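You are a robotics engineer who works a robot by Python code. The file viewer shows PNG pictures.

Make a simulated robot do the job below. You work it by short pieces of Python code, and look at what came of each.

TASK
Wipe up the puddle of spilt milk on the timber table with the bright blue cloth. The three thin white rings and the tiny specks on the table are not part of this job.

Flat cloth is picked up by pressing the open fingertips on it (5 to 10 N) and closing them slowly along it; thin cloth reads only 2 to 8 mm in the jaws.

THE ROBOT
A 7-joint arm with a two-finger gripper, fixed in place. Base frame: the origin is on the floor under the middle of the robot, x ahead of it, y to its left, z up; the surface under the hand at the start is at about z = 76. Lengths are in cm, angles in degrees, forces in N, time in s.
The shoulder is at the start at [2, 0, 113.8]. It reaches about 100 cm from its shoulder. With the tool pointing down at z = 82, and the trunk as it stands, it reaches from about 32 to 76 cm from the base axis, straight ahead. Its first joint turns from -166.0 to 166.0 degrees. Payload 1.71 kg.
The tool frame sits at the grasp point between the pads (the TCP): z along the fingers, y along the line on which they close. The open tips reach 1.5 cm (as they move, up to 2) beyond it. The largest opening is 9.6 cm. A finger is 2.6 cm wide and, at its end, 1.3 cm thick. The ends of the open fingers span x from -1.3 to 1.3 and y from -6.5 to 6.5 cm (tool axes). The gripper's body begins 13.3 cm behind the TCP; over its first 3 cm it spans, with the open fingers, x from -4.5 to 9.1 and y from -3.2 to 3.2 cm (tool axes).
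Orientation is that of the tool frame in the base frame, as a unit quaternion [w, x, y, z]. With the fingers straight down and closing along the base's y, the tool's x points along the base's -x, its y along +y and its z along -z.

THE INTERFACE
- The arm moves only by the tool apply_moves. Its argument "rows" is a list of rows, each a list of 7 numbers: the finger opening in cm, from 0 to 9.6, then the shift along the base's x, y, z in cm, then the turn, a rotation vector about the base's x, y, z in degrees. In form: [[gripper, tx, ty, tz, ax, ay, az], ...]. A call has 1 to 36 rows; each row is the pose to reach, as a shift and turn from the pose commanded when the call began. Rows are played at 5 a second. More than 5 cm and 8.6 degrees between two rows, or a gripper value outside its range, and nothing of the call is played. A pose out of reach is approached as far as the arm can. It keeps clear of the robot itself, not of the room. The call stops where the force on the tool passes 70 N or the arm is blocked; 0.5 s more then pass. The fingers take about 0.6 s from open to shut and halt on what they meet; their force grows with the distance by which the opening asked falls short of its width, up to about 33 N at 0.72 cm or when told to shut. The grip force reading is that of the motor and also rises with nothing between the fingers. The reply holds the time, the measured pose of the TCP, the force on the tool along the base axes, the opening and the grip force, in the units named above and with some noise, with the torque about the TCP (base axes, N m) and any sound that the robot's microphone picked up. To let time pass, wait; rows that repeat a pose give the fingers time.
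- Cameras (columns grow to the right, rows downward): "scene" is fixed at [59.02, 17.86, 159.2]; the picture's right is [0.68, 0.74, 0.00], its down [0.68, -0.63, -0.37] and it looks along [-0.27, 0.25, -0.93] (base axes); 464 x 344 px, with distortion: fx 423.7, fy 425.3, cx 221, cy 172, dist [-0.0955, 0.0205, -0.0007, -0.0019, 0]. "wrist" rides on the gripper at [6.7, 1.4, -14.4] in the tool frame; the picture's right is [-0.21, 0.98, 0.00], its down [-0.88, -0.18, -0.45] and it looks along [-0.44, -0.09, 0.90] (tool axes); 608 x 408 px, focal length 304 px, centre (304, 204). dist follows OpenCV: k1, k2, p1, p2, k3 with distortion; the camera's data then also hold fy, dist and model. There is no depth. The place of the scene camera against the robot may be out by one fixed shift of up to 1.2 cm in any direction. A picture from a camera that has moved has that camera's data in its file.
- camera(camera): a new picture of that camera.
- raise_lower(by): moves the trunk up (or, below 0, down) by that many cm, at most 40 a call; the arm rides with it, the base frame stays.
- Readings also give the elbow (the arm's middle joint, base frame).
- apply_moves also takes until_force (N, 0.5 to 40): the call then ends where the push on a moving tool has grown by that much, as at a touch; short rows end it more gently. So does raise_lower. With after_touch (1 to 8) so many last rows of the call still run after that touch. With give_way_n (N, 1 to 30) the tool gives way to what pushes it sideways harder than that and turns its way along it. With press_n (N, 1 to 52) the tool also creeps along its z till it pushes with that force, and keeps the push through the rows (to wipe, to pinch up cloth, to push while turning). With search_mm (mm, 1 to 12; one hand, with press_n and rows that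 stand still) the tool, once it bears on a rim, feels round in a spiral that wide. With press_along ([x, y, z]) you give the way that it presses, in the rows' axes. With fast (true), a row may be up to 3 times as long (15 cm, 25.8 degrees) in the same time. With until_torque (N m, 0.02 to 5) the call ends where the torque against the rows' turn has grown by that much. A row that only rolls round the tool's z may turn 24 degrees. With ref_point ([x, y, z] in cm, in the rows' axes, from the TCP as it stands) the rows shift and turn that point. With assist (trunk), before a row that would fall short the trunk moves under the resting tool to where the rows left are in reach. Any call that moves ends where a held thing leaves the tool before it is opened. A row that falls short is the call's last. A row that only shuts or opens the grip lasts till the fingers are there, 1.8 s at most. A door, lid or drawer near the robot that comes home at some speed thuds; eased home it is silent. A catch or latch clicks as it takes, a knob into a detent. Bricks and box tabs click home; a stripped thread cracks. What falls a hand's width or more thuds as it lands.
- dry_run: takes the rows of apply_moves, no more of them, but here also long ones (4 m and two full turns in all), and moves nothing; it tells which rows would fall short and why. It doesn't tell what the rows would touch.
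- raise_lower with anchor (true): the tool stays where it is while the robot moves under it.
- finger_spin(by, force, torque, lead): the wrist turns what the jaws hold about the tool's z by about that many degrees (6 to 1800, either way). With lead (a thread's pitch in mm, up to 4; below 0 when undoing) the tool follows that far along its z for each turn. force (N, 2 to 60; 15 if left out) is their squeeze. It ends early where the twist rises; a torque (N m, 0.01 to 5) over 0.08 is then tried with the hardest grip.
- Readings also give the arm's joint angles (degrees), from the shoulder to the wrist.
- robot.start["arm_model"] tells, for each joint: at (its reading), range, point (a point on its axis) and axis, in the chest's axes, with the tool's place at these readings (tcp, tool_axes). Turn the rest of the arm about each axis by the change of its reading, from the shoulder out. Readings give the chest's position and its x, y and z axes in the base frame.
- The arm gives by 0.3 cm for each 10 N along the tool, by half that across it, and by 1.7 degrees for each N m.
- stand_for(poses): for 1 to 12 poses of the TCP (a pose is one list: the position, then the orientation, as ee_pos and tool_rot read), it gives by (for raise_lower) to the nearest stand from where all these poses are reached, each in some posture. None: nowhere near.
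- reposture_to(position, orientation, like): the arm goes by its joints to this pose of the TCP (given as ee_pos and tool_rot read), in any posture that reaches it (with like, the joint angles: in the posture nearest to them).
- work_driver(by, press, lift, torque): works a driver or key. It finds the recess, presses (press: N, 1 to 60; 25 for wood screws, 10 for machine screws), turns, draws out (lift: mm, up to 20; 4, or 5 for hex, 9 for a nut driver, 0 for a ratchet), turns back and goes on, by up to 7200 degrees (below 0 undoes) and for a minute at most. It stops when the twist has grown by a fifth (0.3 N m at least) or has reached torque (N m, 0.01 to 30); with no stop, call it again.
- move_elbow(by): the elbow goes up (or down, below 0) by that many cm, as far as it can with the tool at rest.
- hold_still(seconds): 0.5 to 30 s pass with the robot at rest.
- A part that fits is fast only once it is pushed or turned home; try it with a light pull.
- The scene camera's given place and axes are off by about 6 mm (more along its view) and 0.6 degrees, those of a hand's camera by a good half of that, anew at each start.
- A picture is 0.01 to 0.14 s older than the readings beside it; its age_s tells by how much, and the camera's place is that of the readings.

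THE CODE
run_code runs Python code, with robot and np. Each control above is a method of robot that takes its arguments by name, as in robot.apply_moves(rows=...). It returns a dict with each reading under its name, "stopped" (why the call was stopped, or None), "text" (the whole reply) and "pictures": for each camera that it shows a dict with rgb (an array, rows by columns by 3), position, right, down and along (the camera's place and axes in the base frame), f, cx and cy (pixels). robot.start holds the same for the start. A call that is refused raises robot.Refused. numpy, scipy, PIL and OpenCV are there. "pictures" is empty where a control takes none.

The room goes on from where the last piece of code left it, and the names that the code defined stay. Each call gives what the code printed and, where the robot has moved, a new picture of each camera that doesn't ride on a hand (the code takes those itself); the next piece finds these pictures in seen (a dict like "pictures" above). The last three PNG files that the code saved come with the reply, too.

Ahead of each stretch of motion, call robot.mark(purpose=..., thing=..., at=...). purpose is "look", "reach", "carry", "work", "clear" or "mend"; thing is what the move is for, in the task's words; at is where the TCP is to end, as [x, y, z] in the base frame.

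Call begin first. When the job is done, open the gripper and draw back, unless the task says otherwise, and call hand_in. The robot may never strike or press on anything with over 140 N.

Request:
begin()

```text
The code runs in /workdir/runs/start0.
time_s: 0.0
ee_pos: [17.11, 36.6, 105.41]
tool_rot: [-0.001, 0.0, 1.0, 0.0]
contact_force: [-0.3, -0.2, 0.8]
ft_torque: [0.0, -0.01, -0.02]
gripper_width: 9.6
gripper_force: 0.0
joint angles: [-62.3, 11.9, 9.1, 122.9, -3.8, 45.0, 73.9]
elbow: [7.15, 10.97, 152.4]
trunk travel left (down, up): [-21.7, 16.9]
chest position: [1.9, -0.04, 113.72]
chest axes: [[0.9999, 0.0002, -0.0165], [-0.0002, 1.0, -0.0001], [0.0165, 0.0001, 0.9999]]
at 0 s; pictures: scene
```

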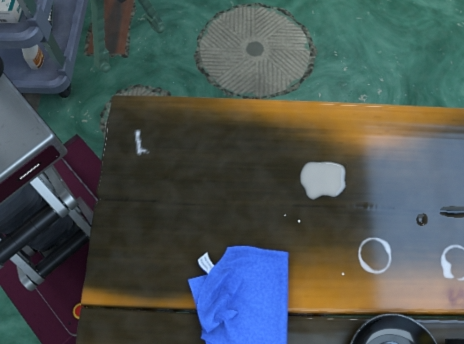

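```python
import cv2, json
from PIL import Image
print({k:(v if k!='pictures' else None) for k,v in robot.start.items()})
s=robot.start['pictures']['scene']
print({k:v for k,v in s.items() if k!='rgb'})
Image.fromarray(s['rgb']).resize((1392,1032),Image.BICUBIC).save('s0.png')
r=robot.camera(camera='wrist')
w=r['pictures']['wrist']
print({k:v for k,v in w.items() if k!='rgb'})
Image.fromarray(w['rgb']).resize((1216,816),Image.BICUBIC).save('w0.png')
```

```text
{'stopped': None, 'text': 'time_s: 0.0\nee_pos: [17.11, 36.6, 105.41]\ntool_rot: [-0.001, 0.0, 1.0, 0.0]\ncontact_force: [-0.3, -0.2, 0.8]\nft_torque: [0.0, -0.01, -0.02]\ngripper_width: 9.6\ngripper_force: 0.0\njoint angles: [-62.3, 11.9, 9.1, 122.9, -3.8, 45.0, 73.9]\nelbow: [7.15, 10.97, 152.4]\ntrunk travel left (down, up): [-21.7, 16.9]\nchest position: [1.9, -0.04, 113.72]\nchest axes: [[0.9999, 0.0002, -0.0165], [-0.0002, 1.0, -0.0001], [0.0165, 0.0001, 0.9999]]', 'time_s': 0.0, 'ee_pos': [17.11, 36.6, 105.41], 'tool_rot': [-0.001, 0.0, 1.0, 0.0], 'contact_force': [-0.3, -0.2, 0.8], 'ft_torque': [0.0, -0.01, -0.02], 'gripper_width': 9.6, 'gripper_force': 0.0, 'joint angles': [-62.3, 11.9, 9.1, 122.9, -3.8, 45.0, 73.9], 'elbow': [7.15, 10.97, 152.4], 'trunk travel left (down, up)': [-21.7, 16.9], 'chest position': [1.9, -0.04, 113.72], 'chest axes': [[0.9999, 0.0002, -0.0165], [-0.0002, 1.0, -0.0001], [0.0165, 0.0001, 0.9999]], 'pictures': None, 'arm_model': {'at': [-62.32, 11.9, 9.1, 122.86, -3.78, 45.03, 73.86], 'range': [[-164.0, 164.0], [-84.0, 118.0], [-147.0, 147.0], [2.0, 147.0], [-164.0, 164.0], [-115.0, 115.0], [-172.0, 172.0]], 'point': [[0.4, -0.01, -16.89], [0.12, -0.01, 0.05], [1.08, 2.2, 11.88], [4.53, 10.92, 38.73], [7.8, 20.81, 33.95], [12.83, 36.45, 17.92], [13.05, 36.47, 10.92]], 'axis': [[0.0165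, 0.0001, -0.9999], [-0.8854, 0.4645, -0.0146], [0.0796, 0.1826, 0.98], [-0.9467, 0.3216, 0.017], [0.2189, 0.6814, -0.6985], [-0.9602, 0.2776, -0.0301], [0.0321, 0.0025, -0.9995]], 'slides': [False, False, False, False, False, False, False], 'tcp': [13.65, 36.51, -7.77], 'tool_axes': [[-0.9995, -0.0004, -0.0321], [-0.0005, 1.0, 0.0024], [0.0321, 0.0025, -0.9995]]}}
{'position': array([ 59.02,  17.86, 159.2 ]), 'right': array([0.6778, 0.7352, 0.    ]), 'down': array([ 0.6838, -0.6304, -0.3675]), 'along': array([-0.2702,  0.2491, -0.93  ]), 'f': 423.7, 'cx': 221.0, 'cy': 172.0, 'fy': 425.3, 'dist': array([-0.0955,  0.0205, -0.0007, -0.0019,  0.    ]), 'model': 'radial', 'age_s': 0.081}
{'position': array([ 10.16,  37.94, 119.89]), 'right': array([0.2059, 0.9786, 0.0025]), 'down': array([ 0.8769, -0.1857,  0.4433]), 'along': array([ 0.4343, -0.089 , -0.8964]), 'f': 304.1, 'cx': 304.0, 'cy': 204.0, 'age_s': 0.024}
at 0 s; pictures: s0.png, w0.png
```

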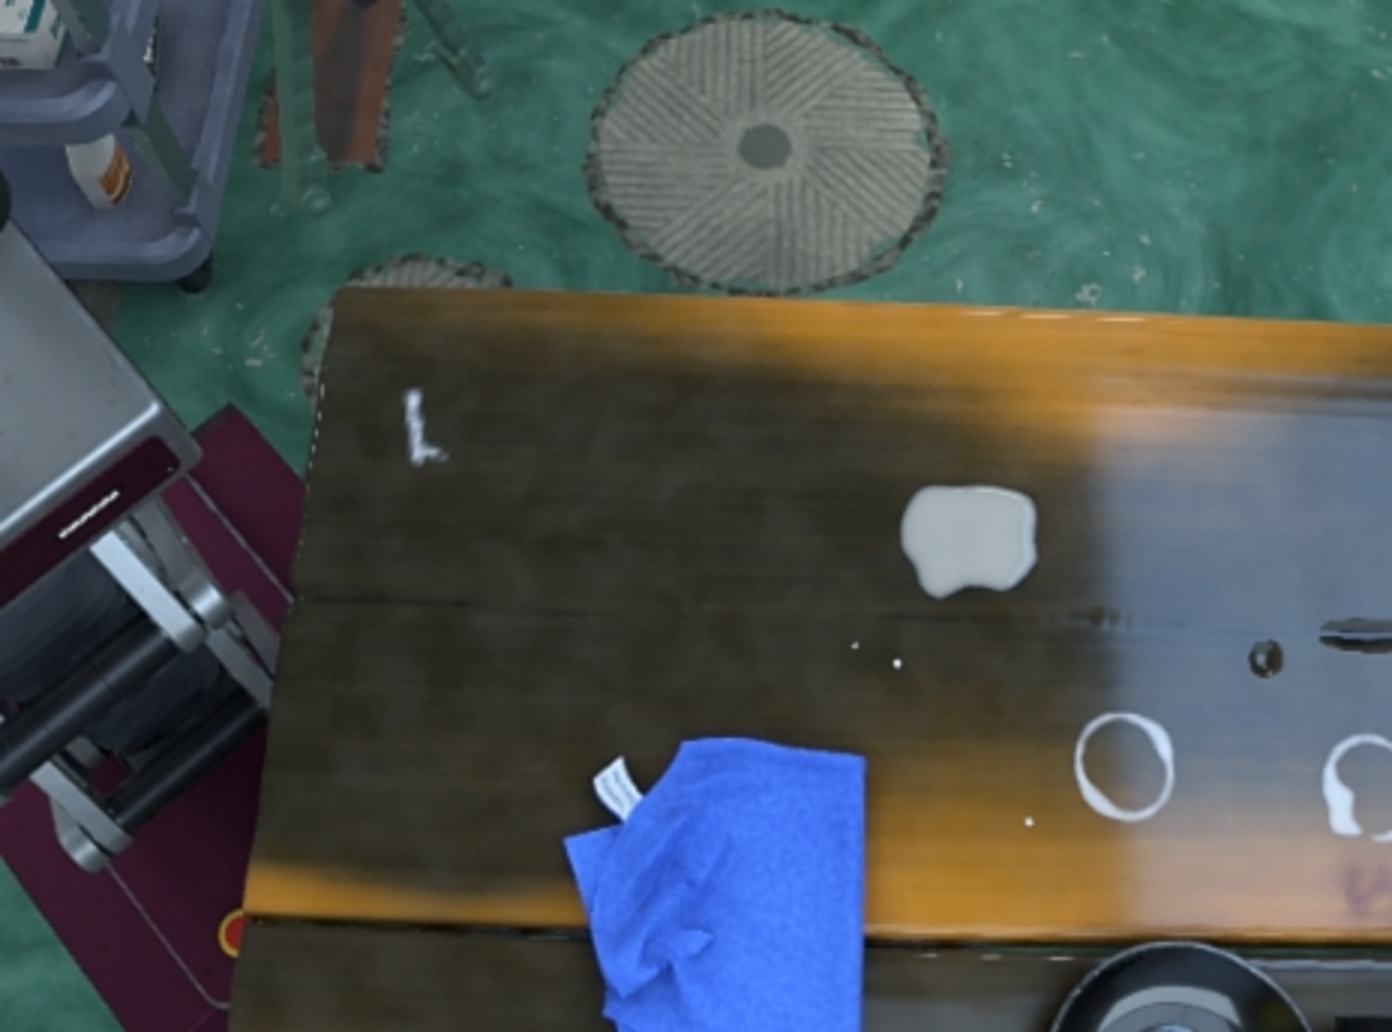

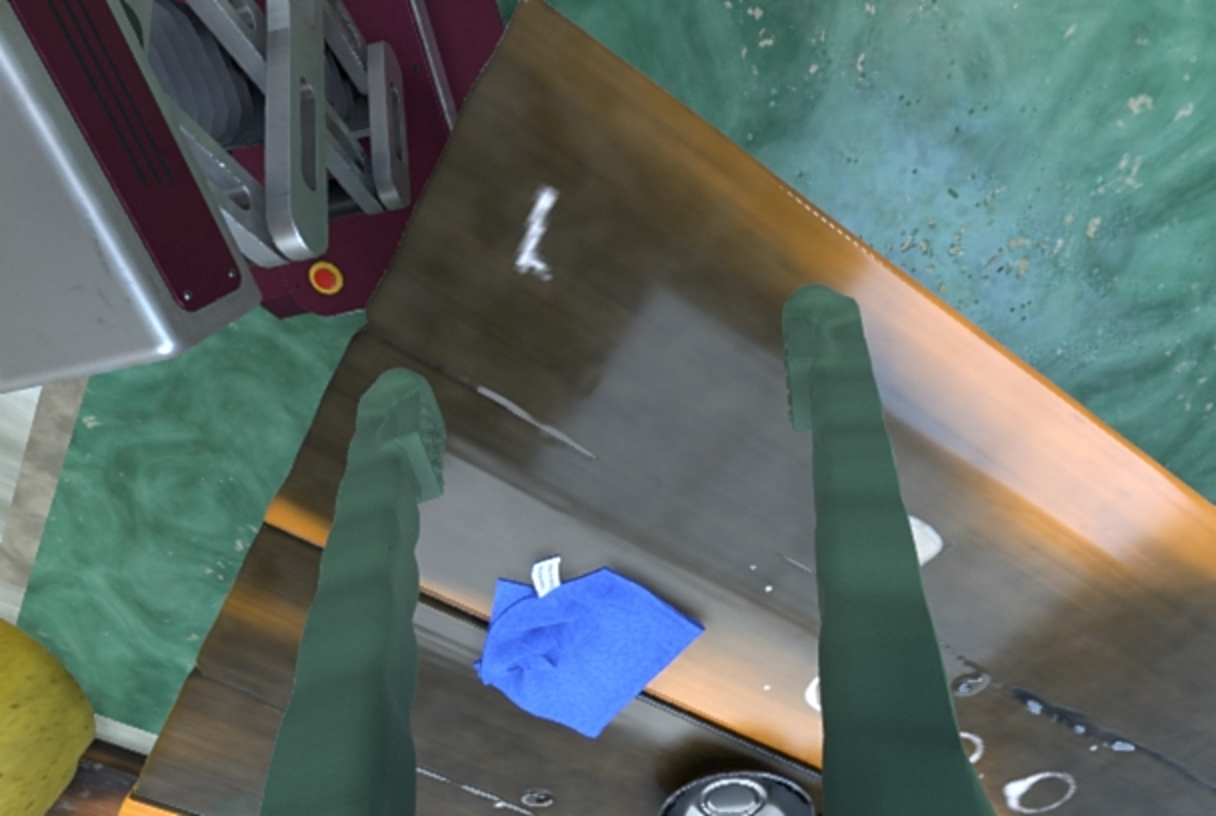

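```python
def KD(p):
    K=np.array([[p['f'],0,p['cx']],[0,p.get('fy',p['f']),p['cy']],[0,0,1.]])
    return K,np.array(p.get('dist',np.zeros(5)),float)
def RR(p): return np.array([p['right'],p['down'],p['along']],float)
def ray(p,u,v):
    K,D=KD(p); n=cv2.undistortPoints(np.array([[[u,v]]],float),K,D)[0,0]
    d=RR(p).T@np.array([n[0],n[1],1]); return np.array(p['position'],float),d/np.linalg.norm(d)
def onz(p,u,v,z=76):
    o,d=ray(p,u,v); return o+d*(z-o[2])/d[2]
def proj(p,P):
    K,D=KD(p); c=(np.array(P,float).reshape(-1,3)-p['position'])@RR(p).T
    uv=cv2.projectPoints(c,np.zeros(3),np.zeros(3),K,D)[0][:,0]
    uv[c[:,2]<1]=-1000
    return uv
def tri(*obs):
    A=np.zeros((3,3));b=np.zeros(3);L=[]
    for p,u,v in obs:
        o,d=ray(p,u,v);M=np.eye(3)-np.outer(d,d);A+=M;b+=M@o;L.append((o,M))
    X=np.linalg.solve(A,b); return X.round(2),[round(float(np.linalg.norm(M@(X-o))),2) for o,M in L]
def ortho(p,x0,x1,y0,y1,z=76,k=12,grid=5):
    # columns = +x, rows = -y
    xs=np.arange(x0,x1,1/k); ys=np.arange(y1,y0,-1/k)
    X,Y=np.meshgrid(xs,ys); uv=proj(p,np.stack([X,Y,np.full_like(X,z)],-1)).reshape(X.shape+(2,)).astype(np.float32)
    im=cv2.remap(p['rgb'],uv[...,0],uv[...,1],cv2.INTER_CUBIC)
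    if grid:
        for x in range(int(np.ceil(x0/grid))*grid,int(x1),grid):
            cv2.putText(im,str(x),(int((x-x0)*k),12),0,0.45,(255,255,0),1)
            for y in range(int(np.ceil(y0/grid))*grid,int(y1),grid):
                cv2.drawMarker(im,(int((x-x0)*k),int((y1-y)*k)),(255,60,60),0,5,1)
        for y in range(int(np.ceil(y0/grid))*grid,int(y1),grid):
            cv2.putText(im,str(y),(0,int((y1-y)*k)),0,0.45,(255,255,0),1)
    return im
S=lambda u,v:(s,(u+.5)/3-.5,(v+.5)/3-.5)
W=lambda u,v:(w,(u+.5)/2-.5,(v+.5)/2-.5)
for n,a,b in [('speck',(855,646),(753,567)),('speck',(897,663),(769,588)),('speck',(1029,821),(767,688)),('corner',(864,758),(705,629)),('corner2',(565,839),(498,578)),('tag',(622,758),(558,557)),('L',(413,393),(549,189)),('c3',(682,742),(607,568)),('peak',(706,935),(558,657))]:
    print(n,tri(S(*a),W(*b)),onz(*S(*a)).round(1),onz(*W(*b)).round(1))
Image.fromarray(ortho(s,0,90,0,90)).save('os.png')
Image.fromarray(ortho(w,0,90,0,90)).save('ow.png')
```

```text
speck (array([50.51, 43.37, 75.68]), [0.05, 0.05]) [50.5 43.3 76. ] [50.2 43.3 76. ]
speck (array([53.3 , 44.59, 75.76]), [0.05, 0.05]) [53.3 44.6 76. ] [53.  44.5 76. ]
speck (array([66.59, 43.14, 76.1 ]), [0.09, 0.09]) [66.6 43.3 76. ] [66.7 43.1 76. ]
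corner (array([56.3 , 38.  , 76.72]), [0.13, 0.13]) [56.3 38.3 76. ] [57.  37.9 76. ]
corner2 (array([46.73, 20.13, 75.94]), [0.31, 0.31]) [46.9 20.4 76. ] [46.6 19.9 76. ]
tag (array([45.35, 26.29, 76.11]), [0.34, 0.34]) [45.5 26.6 76. ] [45.3 25.9 76. ]
L (array([14.44, 33.17, 74.84]), [0.28, 0.28]) [15.2 33.2 76. ] [14.2 33.1 76. ]
c3 (array([47.36, 30.15, 76.19]), [0.06, 0.06]) [47.4 30.2 76. ] [47.5 30.1 76. ]
peak (array([57.37, 22.97, 76.33]), [0.01, 0.01]) [57.4 23.  76. ] [57.7 22.8 76. ]
at 0 s; pictures: os.png, ow.png
```

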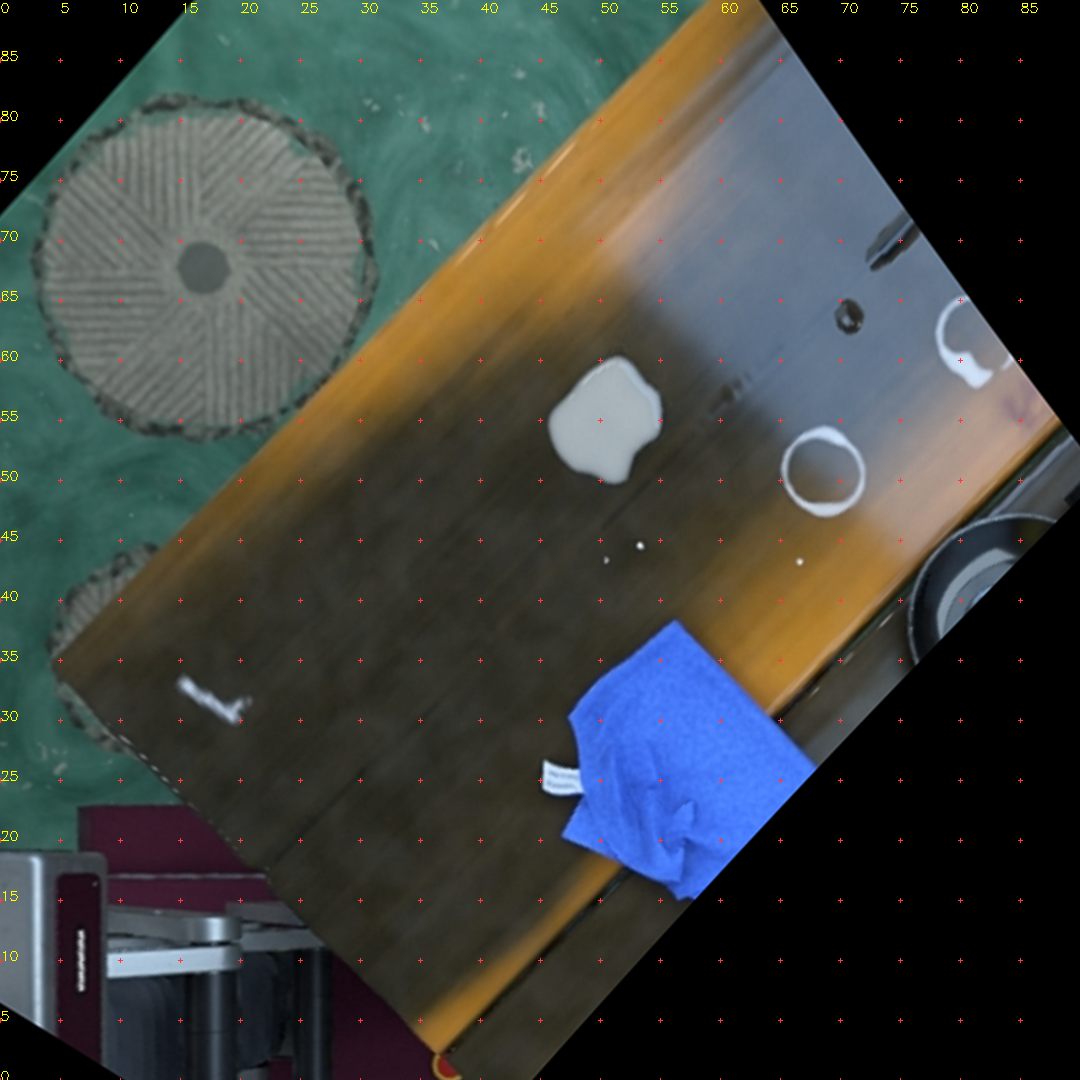

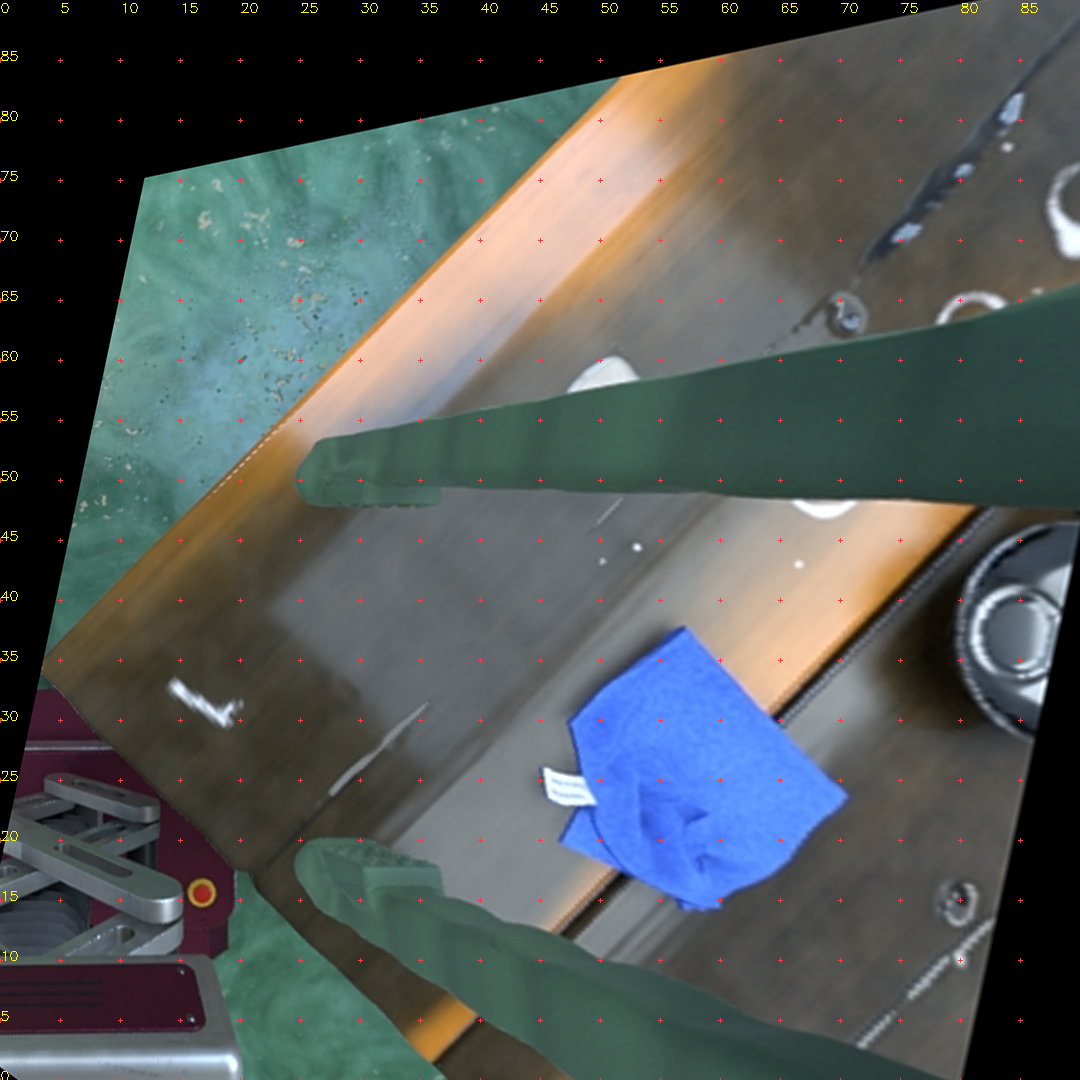

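```python
from scipy.spatial.transform import Rotation as Rot, Slerp
R0=Rot.from_quat([0,1,0,0])
def ori(yaw,lean=0): return Rot.from_euler('z',yaw,degrees=True)*Rot.from_euler('y',-lean,degrees=True)*R0
def q(R): x=R.as_quat(); return [float(x[3]),*map(float,x[:3])]
def fromq(a): return Rot.from_quat([a[1],a[2],a[3],a[0]])
print(ori(48,20).as_matrix().round(2))
def avgpic(cam,n=6):
    ps=[robot.camera(camera=cam)['pictures'][cam] for i in range(n)]
    p=dict(ps[-1]); p['rgb']=np.mean([x['rgb'] for x in ps],0).round().astype(np.uint8); return p
s_ref=avgpic('scene'); w_ref=avgpic('wrist')
Image.fromarray(np.hstack([ortho(s_ref,42,74,10,42,k=24),ortho(w_ref,42,74,10,42,k=24)])).save('c.png')
for lean in (0,10,15,20,25,30):
    for pt in ([50.5,55],[55,60],[57,62],[59,64]):
        r=robot.stand_for(poses=[[*pt,77.5,*q(ori(48,lean))]])
        print(lean,pt,r['text'][:150].replace('\n',' | '))
```

```text
[[-0.63 -0.74  0.23]
 [-0.7   0.67  0.25]
 [-0.34 -0.   -0.94]]
0 [50.5, 55] by: None
0 [55, 60] by: None
0 [57, 62] by: None
0 [59, 64] by: None
10 [50.5, 55] by: -10.0
10 [55, 60] by: None
10 [57, 62] by: None
10 [59, 64] by: None
15 [50.5, 55] by: -10.0
15 [55, 60] by: None
15 [57, 62] by: None
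15 [59, 64] by: None
20 [50.5, 55] by: -10.0
20 [55, 60] by: None
20 [57, 62] by: None
20 [59, 64] by: None
25 [50.5, 55] by: -10.0
25 [55, 60] by: -10.0
25 [57, 62] by: None
25 [59, 64] by: None
30 [50.5, 55] by: -10.0
30 [55, 60] by: -10.0
30 [57, 62] by: -10.0
30 [59, 64] by: None
at 0 s; pictures: scene, c.png
```

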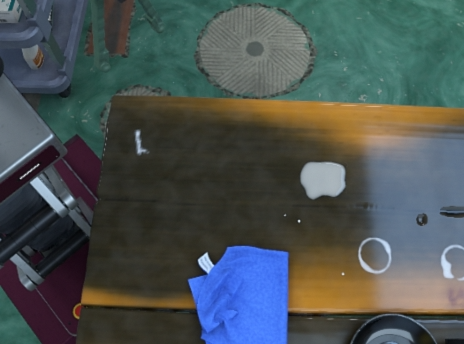

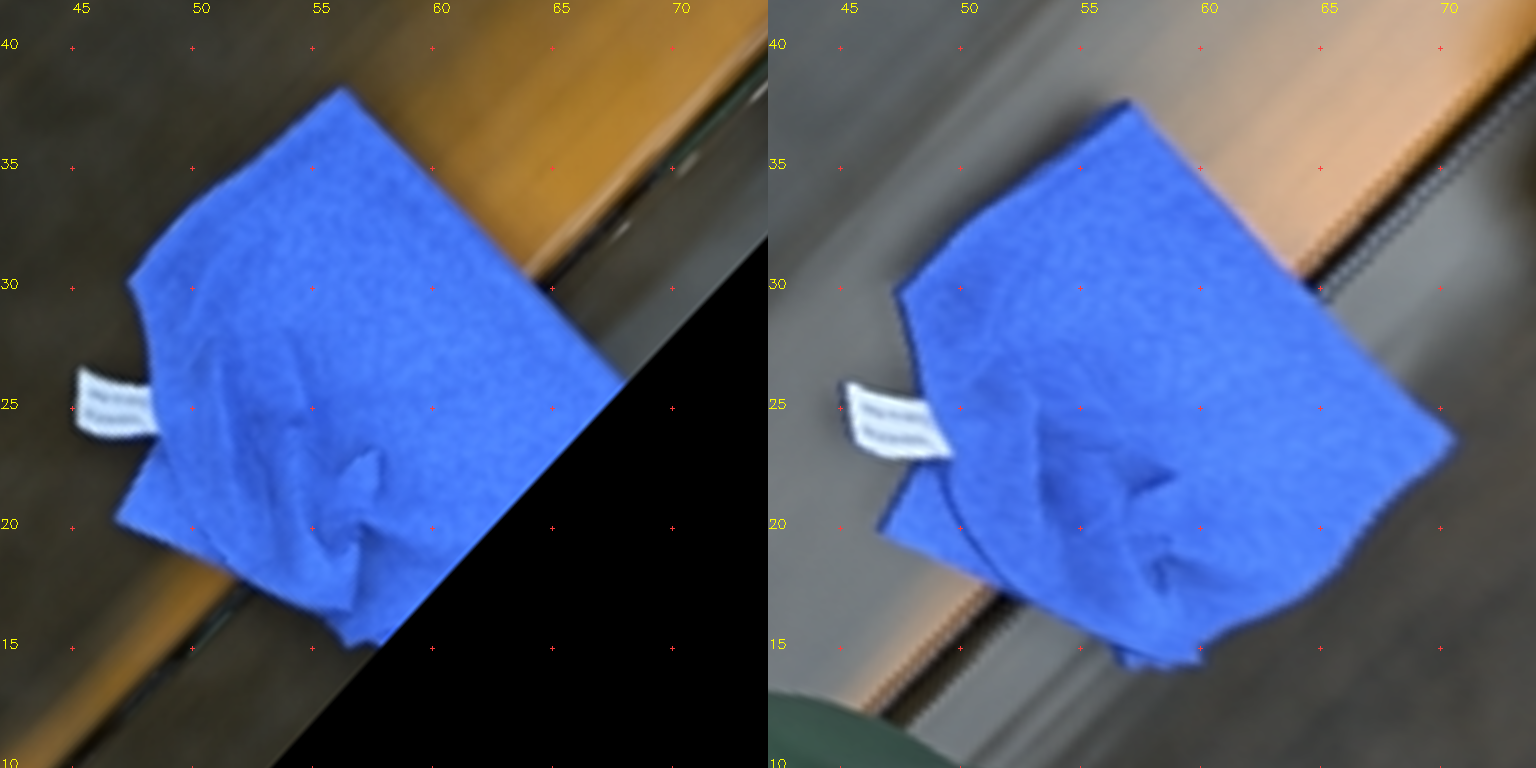

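```python
P=np.array(robot.start['ee_pos']); Rc=fromq(robot.start['tool_rot'])
def row(g,p,R,P0=None,Rz=None):
    P0=P if P0 is None else P0; Rz=Rc if Rz is None else Rz
    return [float(g),*map(float,np.array(p)-P0),*map(float,(R*Rz.inv()).as_rotvec(degrees=True))]
for lean in (0,15,20,25,30):
    rows=[row(9.6,[56,25,90],ori(35)),row(9.6,[56,25,78],ori(35)),row(9.6,[52,35,95],ori(45,lean/2))]
    for rr in (68,72,75,78,80,82,84,86):
        rows.append(row(9.6,[rr*np.cos(np.radians(47.5)),rr*np.sin(np.radians(47.5)),78],ori(48,lean)))
    print(lean,robot.dry_run(rows=rows)['text'])
```

```text
0 would fall short: row 7, 8, 9, 10, 11 (row 7: the arm is stretched; short by 2.7 cm and 0.0 degrees; no clear posture reaches the last pose from here; with assist the robot looks for a place from which the rows are in reach)
15 would fall short: row 10, 11 (row 10: the arm is stretched; short by 2.3 cm and 0.0 degrees; no clear posture reaches the last pose from here; it does with the tool turned by [22.0, -20.0, 0.0] degrees about the base axes; with assist the robot looks for a place from which the rows are in reach)
20 would fall short: row 11 (row 11: the arm is stretched; short by 2.3 cm and 0.0 degrees; no clear posture reaches the last pose from here; it does with the tool turned by [22.0, -20.0, 0.0] degrees about the base axes; with assist the robot looks for a place from which the rows are in reach)
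25 would fall short: row 11 (row 11: the arm is stretched; short by 0.4 cm and 0.0 degrees; the last pose is in reach with the trunk moved by -5.0 cm; with assist the robot looks for a place from which the rows are in reach)
30 every row is in reach
at 0 s; pictures: scene
```

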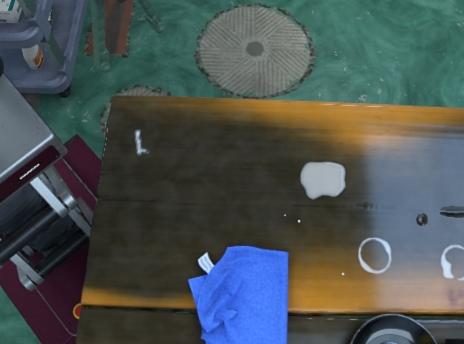

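```python
G=9.6
def show(r):
    print({k:r.get(k) for k in ('stopped','time_s','ee_pos','tool_rot','contact_force','ft_torque','gripper_width','gripper_force','joint angles')})
def curve(pts,R1,n,g0=None,g1=None,ease=True):
    # Bezier from the commanded pose
    g0=G if g0 is None else g0; g1=g0 if g1 is None else g1
    C=[P.copy()]+[np.array(p,float) for p in pts]
    sl=Slerp([0,1],Rot.concatenate([Rc,R1])); out=[]
    for i in range(1,n+1):
        t=i/n
        if ease: t=0.75*(3*t*t-2*t**3)+0.25*t
        t=min(t,1.)
        B=C
        while len(B)>1: B=[(1-t)*a+t*b for a,b in zip(B[:-1],B[1:])]
        out.append((g0+(g1-g0)*t,B[0],sl(t)))
    return out
def play(poses,**kw):
    global P,Rc,G,last
    rows=[row(*x) for x in poses]
    last=r=robot.apply_moves(rows=rows,**kw)
    G=poses[-1][0]
    if r['stopped'] or 'press_n' in kw:
        P=np.array(r['ee_pos']); Rc=fromq(r['tool_rot']) if r['stopped'] else poses[-1][2]
    else:
        P=np.array(poses[-1][1],float); Rc=poses[-1][2]
    show(r); return r
def wrist(name='w.png',n=4):
    p=avgpic('wrist',n); Image.fromarray(p['rgb']).resize((1216,816),Image.BICUBIC).save(name); return p
def scene(name='s.png',n=4):
    p=avgpic('scene',n); Image.fromarray(p['rgb']).resize((1392,1032),Image.BICUBIC).save(name); return p
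ps=curve([[48,27,102],[56.5,26,88]],ori(42),15)
print(robot.dry_run(rows=[row(*x) for x in ps])['text'])
robot.mark(purpose='reach',thing='bright blue cloth',at=[56.5,26,77.8])
r=play(ps)
w1=wrist(); s1=scene()
Image.fromarray(ortho(w1,42,74,10,42,k=24)).save('c.png')
```

```text
every row is in reach
{'stopped': None, 'time_s': 4.2, 'ee_pos': [56.38, 25.88, 88.04], 'tool_rot': [0.001, -0.357, 0.934, 0.003], 'contact_force': [0.6, 0.3, 0.7], 'ft_torque': [-0.05, -0.01, 0.03], 'gripper_width': 9.6, 'gripper_force': 0.0, 'joint angles': [-19.9, 49.4, 9.7, 88.9, -11.2, 41.6, -7.2]}
at 4 s; pictures: scene, w.png, s.png, c.png
```

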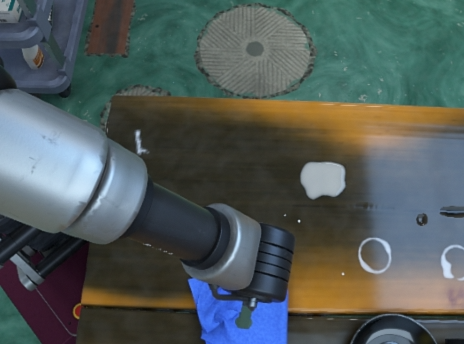

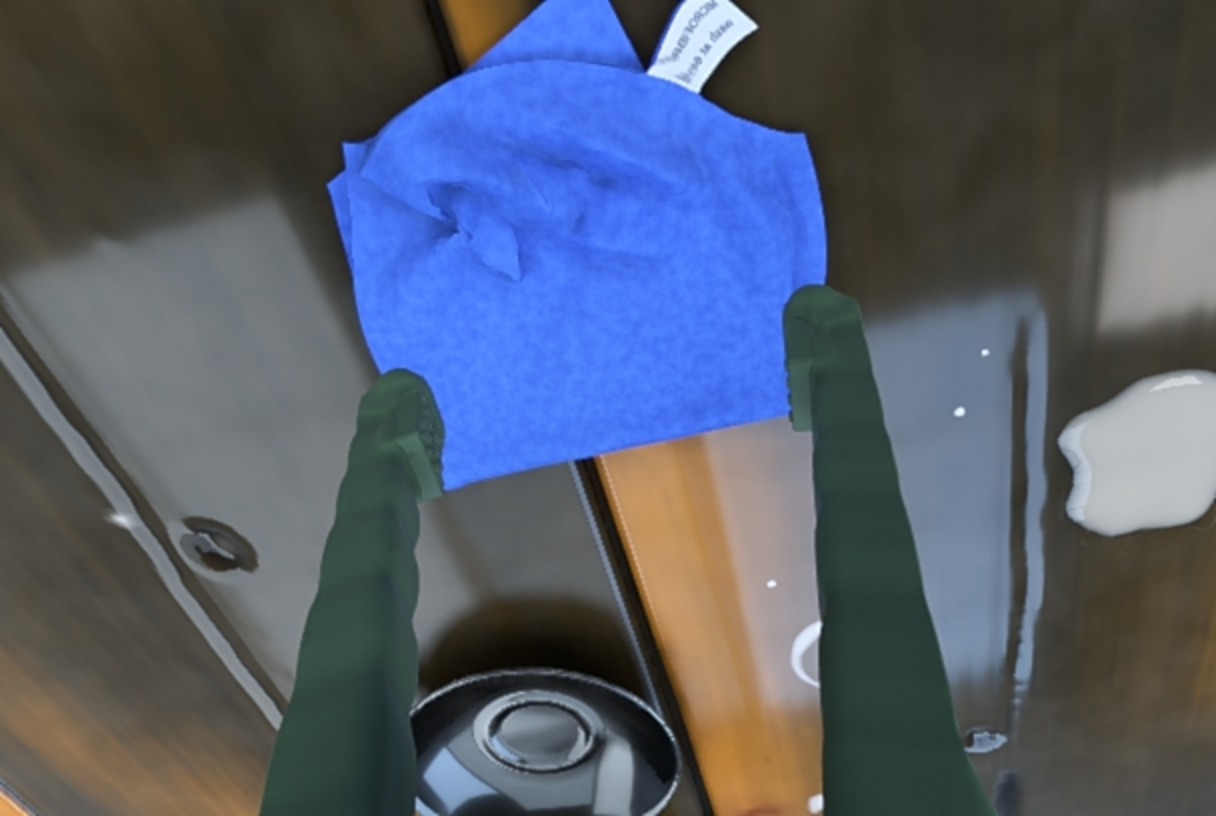

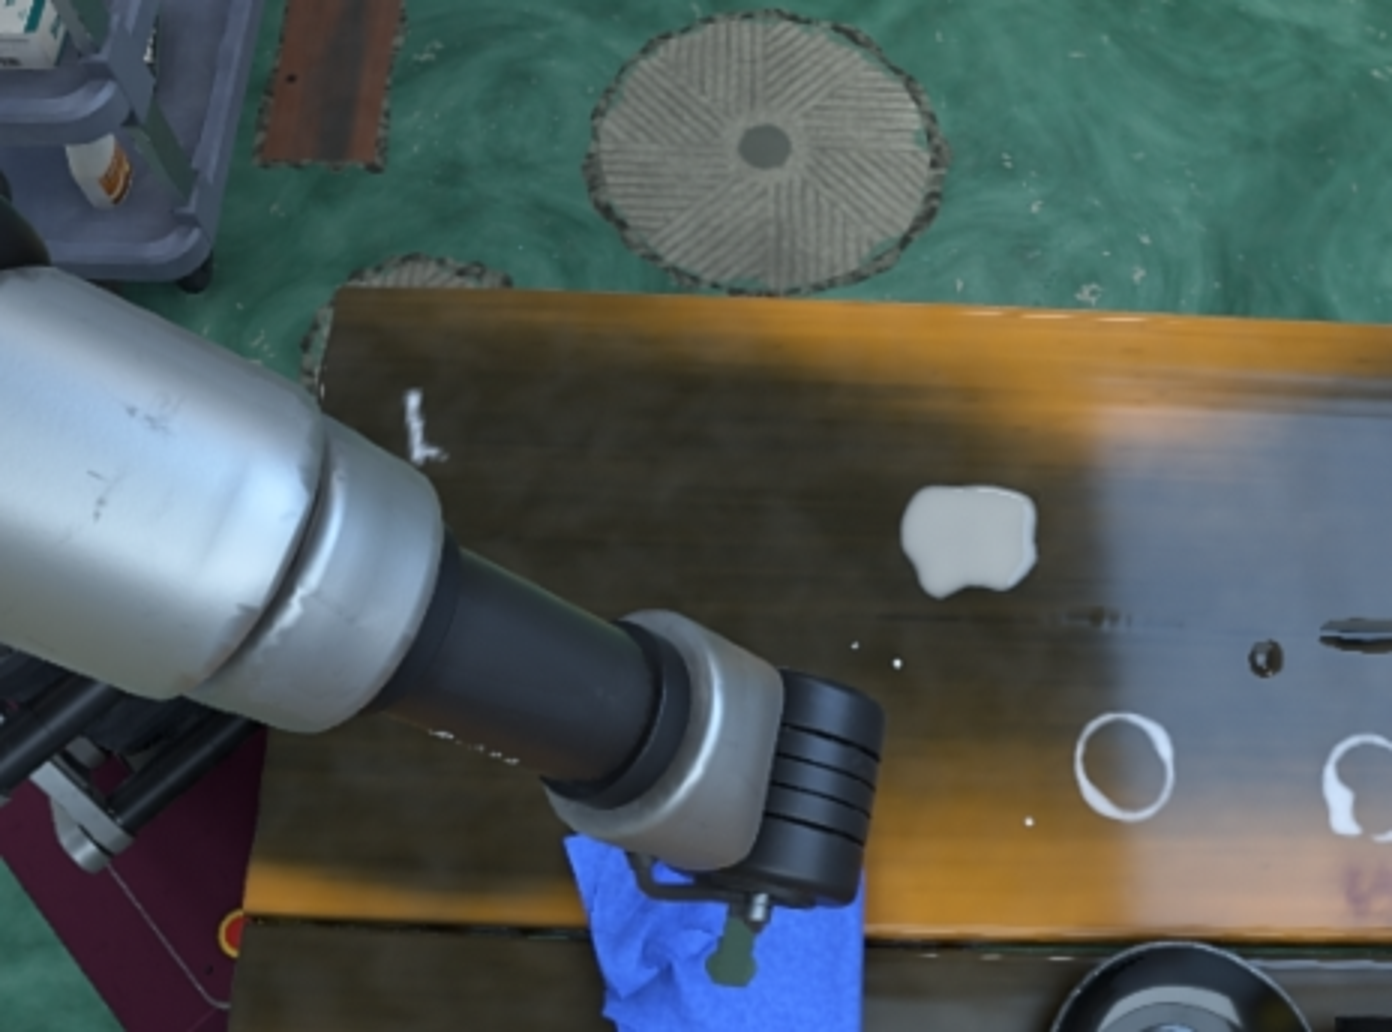

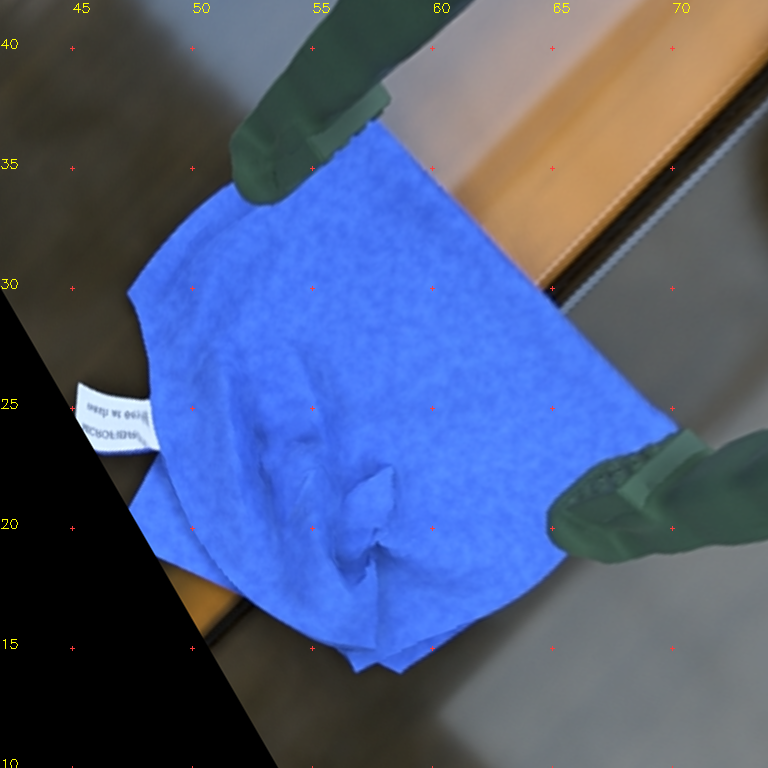

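```python
W1=lambda u,v:(w1,(u+.5)/2-.5,(v+.5)/2-.5)
def O(p,u,v): # from ortho px (42..74,10..42,k=24)
    uv=proj(p,[42+u/24,42-v/24,76])[0]; return (p,uv[0],uv[1])
print('specks',tri(W(753,567),W1(985,352)),tri(W(769,588),W1(960,411)),tri(W(767,688),W1(771,584)))
print('c3',tri(O(w_ref,895-768,292),O(w1,127,292)),tri(O(s_ref,128,283),O(w1,127,292)))
print('tip',tri(O(w_ref,1173-768,470),O(w1,393,467)),tri(O(s_ref,380,450),O(w1,393,467)))
print('crease',tri(O(w_ref,1168-768,547),O(w1,378,543)),tri(O(s_ref,360,521),O(w1,378,543)))
print('corner',tri(O(w_ref,1203-768,662),O(w1,375,650)),tri(O(s_ref,350,610),O(w1,375,650)))
print('ridge',tri(O(w_ref,1037-768,400),O(w1,229,376)),tri(O(s_ref,218,350),O(w1,229,376)))
def enh(im):
    g=im[...,1].astype(float); return np.clip((g-70)*4,0,255).astype(np.uint8)
Image.fromarray(np.hstack([enh(ortho(p,44,72,12,40,k=20,grid=0)) for p in (s_ref,w_ref,w1)])).save('c.png')
```

```text
specks (array([50.46, 43.31, 75.69]), [0.02, 0.02]) (array([53.36, 44.55, 75.67]), [0.0, 0.0]) (array([67.08, 43.11, 75.72]), [0.04, 0.04])
c3 (array([47.29, 29.84, 76.  ]), [0.0, 0.0]) (array([46.96, 30.62, 73.21]), [0.02, 0.02])
tip (array([58.23, 22.58, 76.56]), [0.04, 0.04]) (array([57.81, 22.82, 78.08]), [0.3, 0.3])
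crease (array([57.49, 19.57, 77.03]), [0.08, 0.08]) (array([56.97, 19.97, 79.19]), [0.25, 0.25])
corner (array([56.87, 15.83, 78.85]), [0.11, 0.11]) (array([56.53, 16.44, 80.64]), [0.28, 0.28])
ridge (array([51.41, 25.97, 77.89]), [0.1, 0.1]) (array([51.35, 26.69, 77.45]), [0.57, 0.57])
at 4 s; pictures: c.png
```

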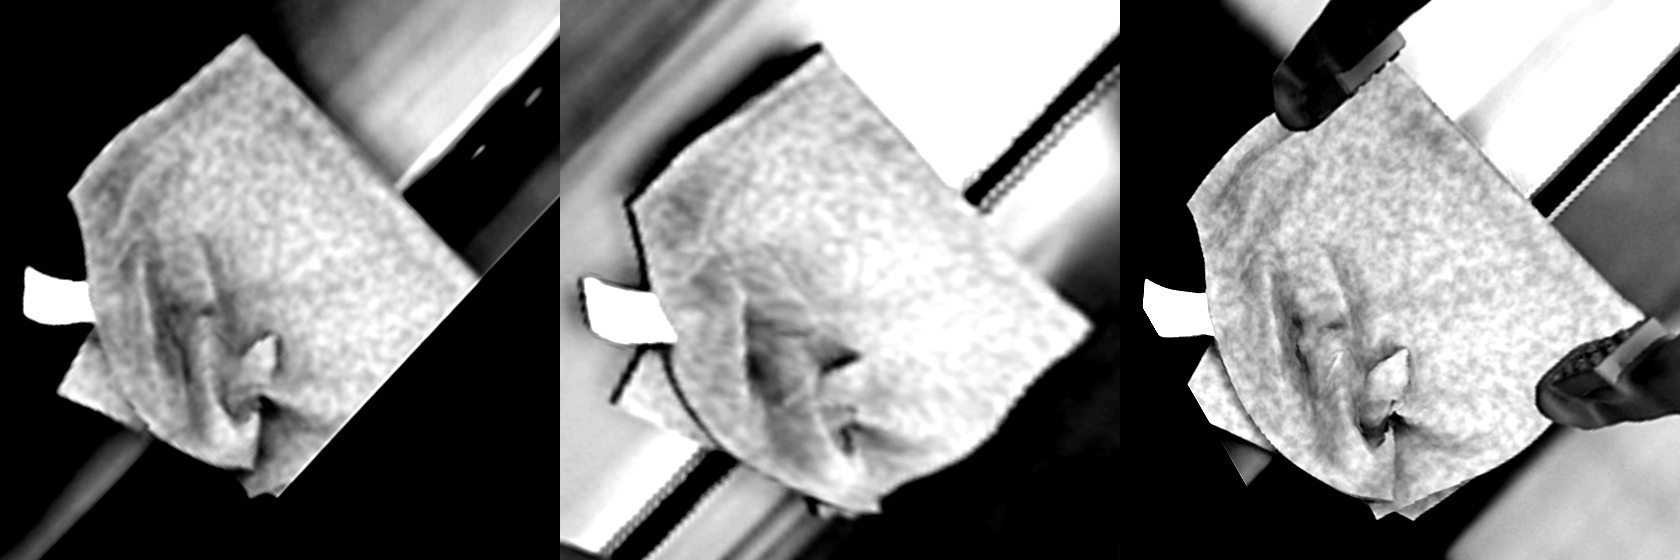

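```python
robot.mark(purpose='reach',thing='bright blue cloth',at=[57,25.3,77.4])
r=play(curve([[57,25.3,80]],ori(42),5))
r=play(curve([[57,25.3,76.8]],ori(42),11,ease=False),until_force=4)
print(r['text'])
w2=wrist()
```

```text
{'stopped': None, 'time_s': 5.6, 'ee_pos': [56.93, 25.2, 80.1], 'tool_rot': [0.0, -0.357, 0.934, 0.003], 'contact_force': [0.1, 0.3, 0.3], 'ft_torque': [0.0, 0.02, 0.01], 'gripper_width': 9.6, 'gripper_force': 0.0, 'joint angles': [-20.0, 58.0, 8.2, 87.1, -12.3, 34.8, -7.4]}
{'stopped': "stopped in row 10: the force on the tool changed by as much as was asked; the commanded pose now lies on the row's line, as far along as the tool got", 'time_s': 8.1, 'ee_pos': [56.85, 25.16, 77.91], 'tool_rot': [0.002, -0.357, 0.934, 0.003], 'contact_force': [0.2, 0.7, 1.7], 'ft_torque': [-0.02, -0.06, -0.01], 'gripper_width': 9.6, 'gripper_force': 0.0, 'joint angles': [-20.3, 60.4, 7.7, 86.2, -12.5, 33.1, -7.2]}
time_s: 8.1
ee_pos: [56.85, 25.16, 77.91]
tool_rot: [0.002, -0.357, 0.934, 0.003]
contact_force: [0.2, 0.7, 1.7]
ft_torque: [-0.02, -0.06, -0.01]
gripper_width: 9.6
gripper_force: 0.0
joint angles: [-20.3, 60.4, 7.7, 86.2, -12.5, 33.1, -7.2]
elbow: [36.51, 13.31, 130.41]
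joints allow a turn about the tool's z of: [230.0, -200.0]
trunk travel left (down, up): [-21.7, 16.9]
chest position: [1.91, -0.04, 113.72]
chest axes: [[0.9999, 0.0002, -0.0165], [-0.0002, 1.0, 0.0], [0.0165, 0.0001, 0.9999]]
stopped in row 10: the force on the tool changed by as much as was asked; the commanded pose now lies on the row's line, as far along as the tool got
at 8 s; pictures: scene, w.png
```

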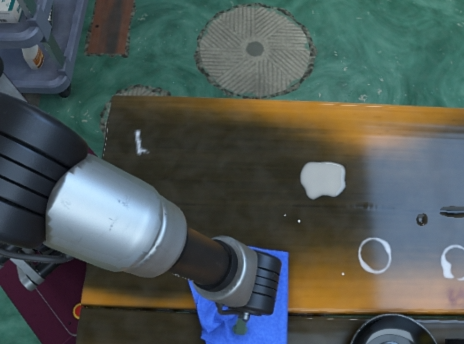

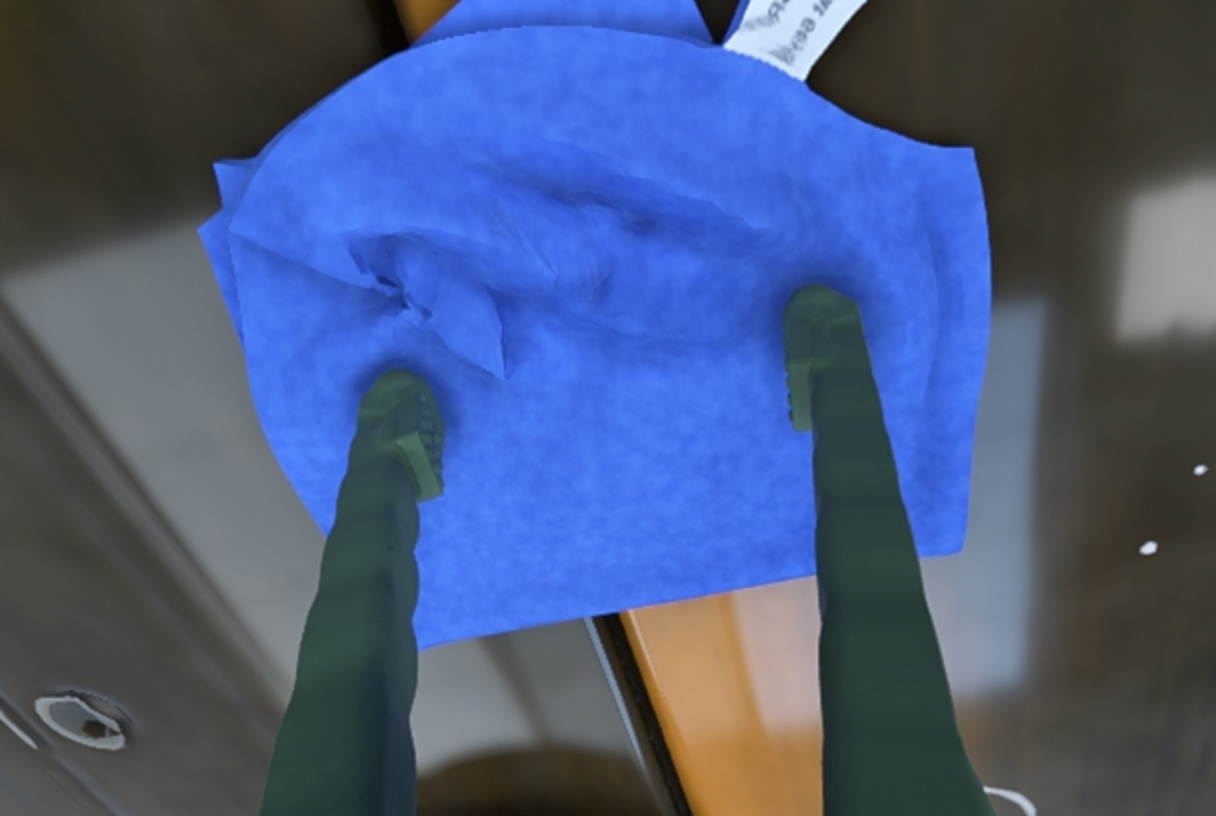

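```python
robot.mark(purpose='reach',thing='bright blue cloth',at=[56.9,25.2,77.7])
gs=[9.6]*3+list(np.linspace(9.0,0,14))+[0]
r=play([(g,P,Rc) for g in gs],press_n=8)
print(r['text'])
w2=wrist()
```

```text
{'stopped': None, 'time_s': 16.8, 'ee_pos': [56.85, 25.22, 78.31], 'tool_rot': [0.001, -0.36, 0.933, 0.0], 'contact_force': [-0.5, 1.4, 9.8], 'ft_torque': [0.03, 0.03, 0.03], 'gripper_width': 0.76, 'gripper_force': 6.0, 'joint angles': [-20.5, 60.1, 7.7, 86.0, -12.7, 33.8, -7.4]}
time_s: 16.8
ee_pos: [56.85, 25.22, 78.31]
tool_rot: [0.001, -0.36, 0.933, 0.0]
contact_force: [-0.5, 1.4, 9.8]
mean force: [-0.28, 0.4, 8.37]
ft_torque: [0.03, 0.03, 0.03]
gripper_width: 0.76
gripper_force: 6.0
joint angles: [-20.5, 60.1, 7.7, 86.0, -12.7, 33.8, -7.4]
elbow: [36.17, 13.54, 130.6]
joints allow a turn about the tool's z of: [230.0, -200.0]
trunk travel left (down, up): [-21.7, 16.9]
chest position: [1.87, -0.05, 113.72]
chest axes: [[0.9999, 0.0001, -0.0162], [-0.0001, 1.0, 0.0001], [0.0162, -0.0001, 0.9999]]
at 17 s; pictures: scene, w.png
```

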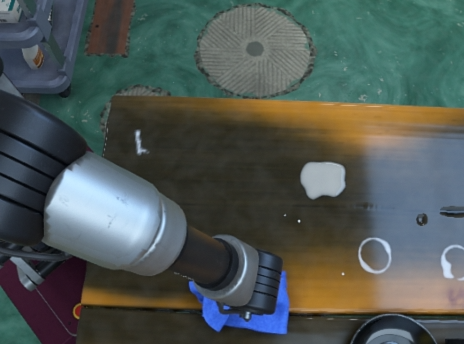

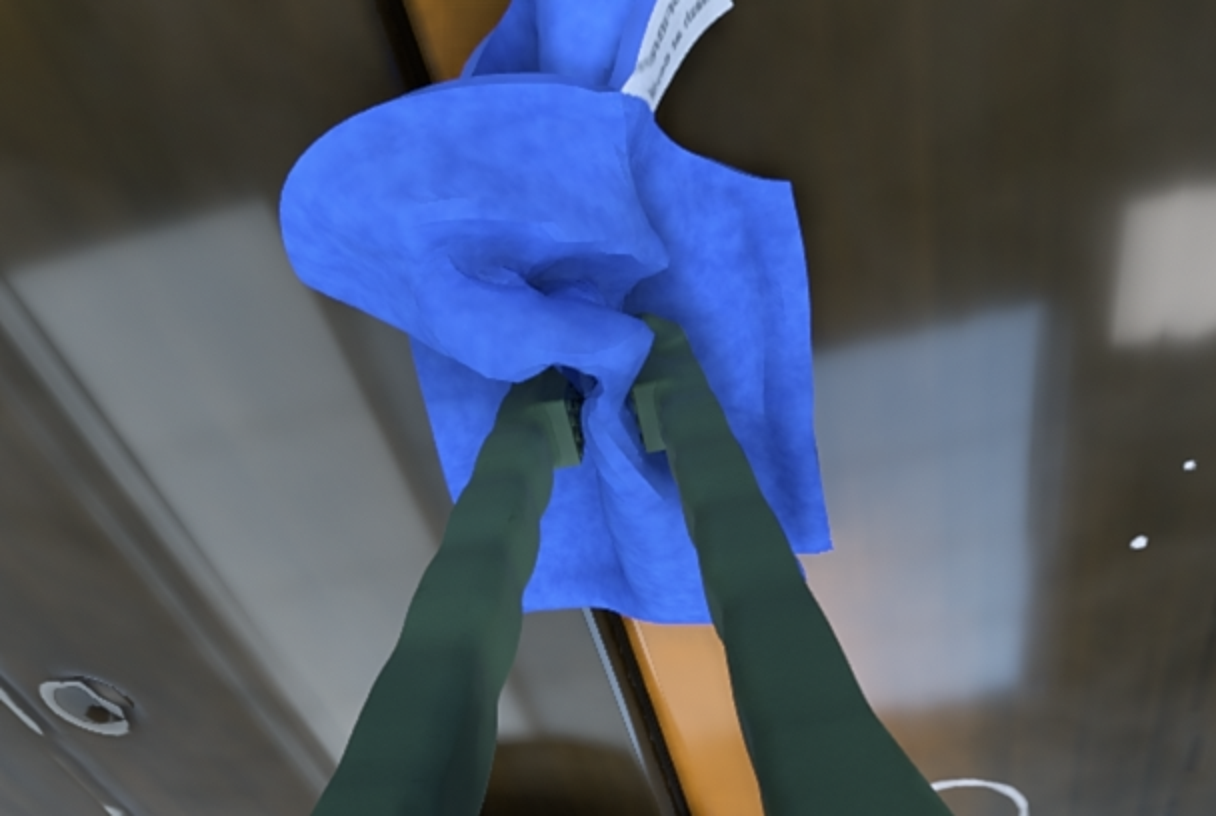

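```python
a=np.radians(47.5); er=np.array([np.cos(a),np.sin(a),0]); et=np.array([-np.sin(a),np.cos(a),0])
C0=np.array([50.5,55.0,0])
def T(u,v,z): return C0+u*er+v*et+np.array([0,0,z])
robot.mark(purpose='carry',thing='bright blue cloth',at=list(map(float,T(0,0,78.5))))
ps=curve([[56.9,25.2,90],[52,38,93]],ori(45,12),12)
r=play(ps)
w3=wrist(); s3=scene()
```

```text
{'stopped': None, 'time_s': 19.7, 'ee_pos': [52.16, 37.98, 92.6], 'tool_rot': [0.094, -0.38, 0.919, 0.038], 'contact_force': [0.5, -0.4, 0.0], 'ft_torque': [0.03, 0.01, 0.02], 'gripper_width': 0.76, 'gripper_force': 6.1, 'joint angles': [-31.2, 43.4, 9.7, 93.7, -11.0, 31.5, 1.3]}
at 20 s; pictures: scene, w.png, s.png
```

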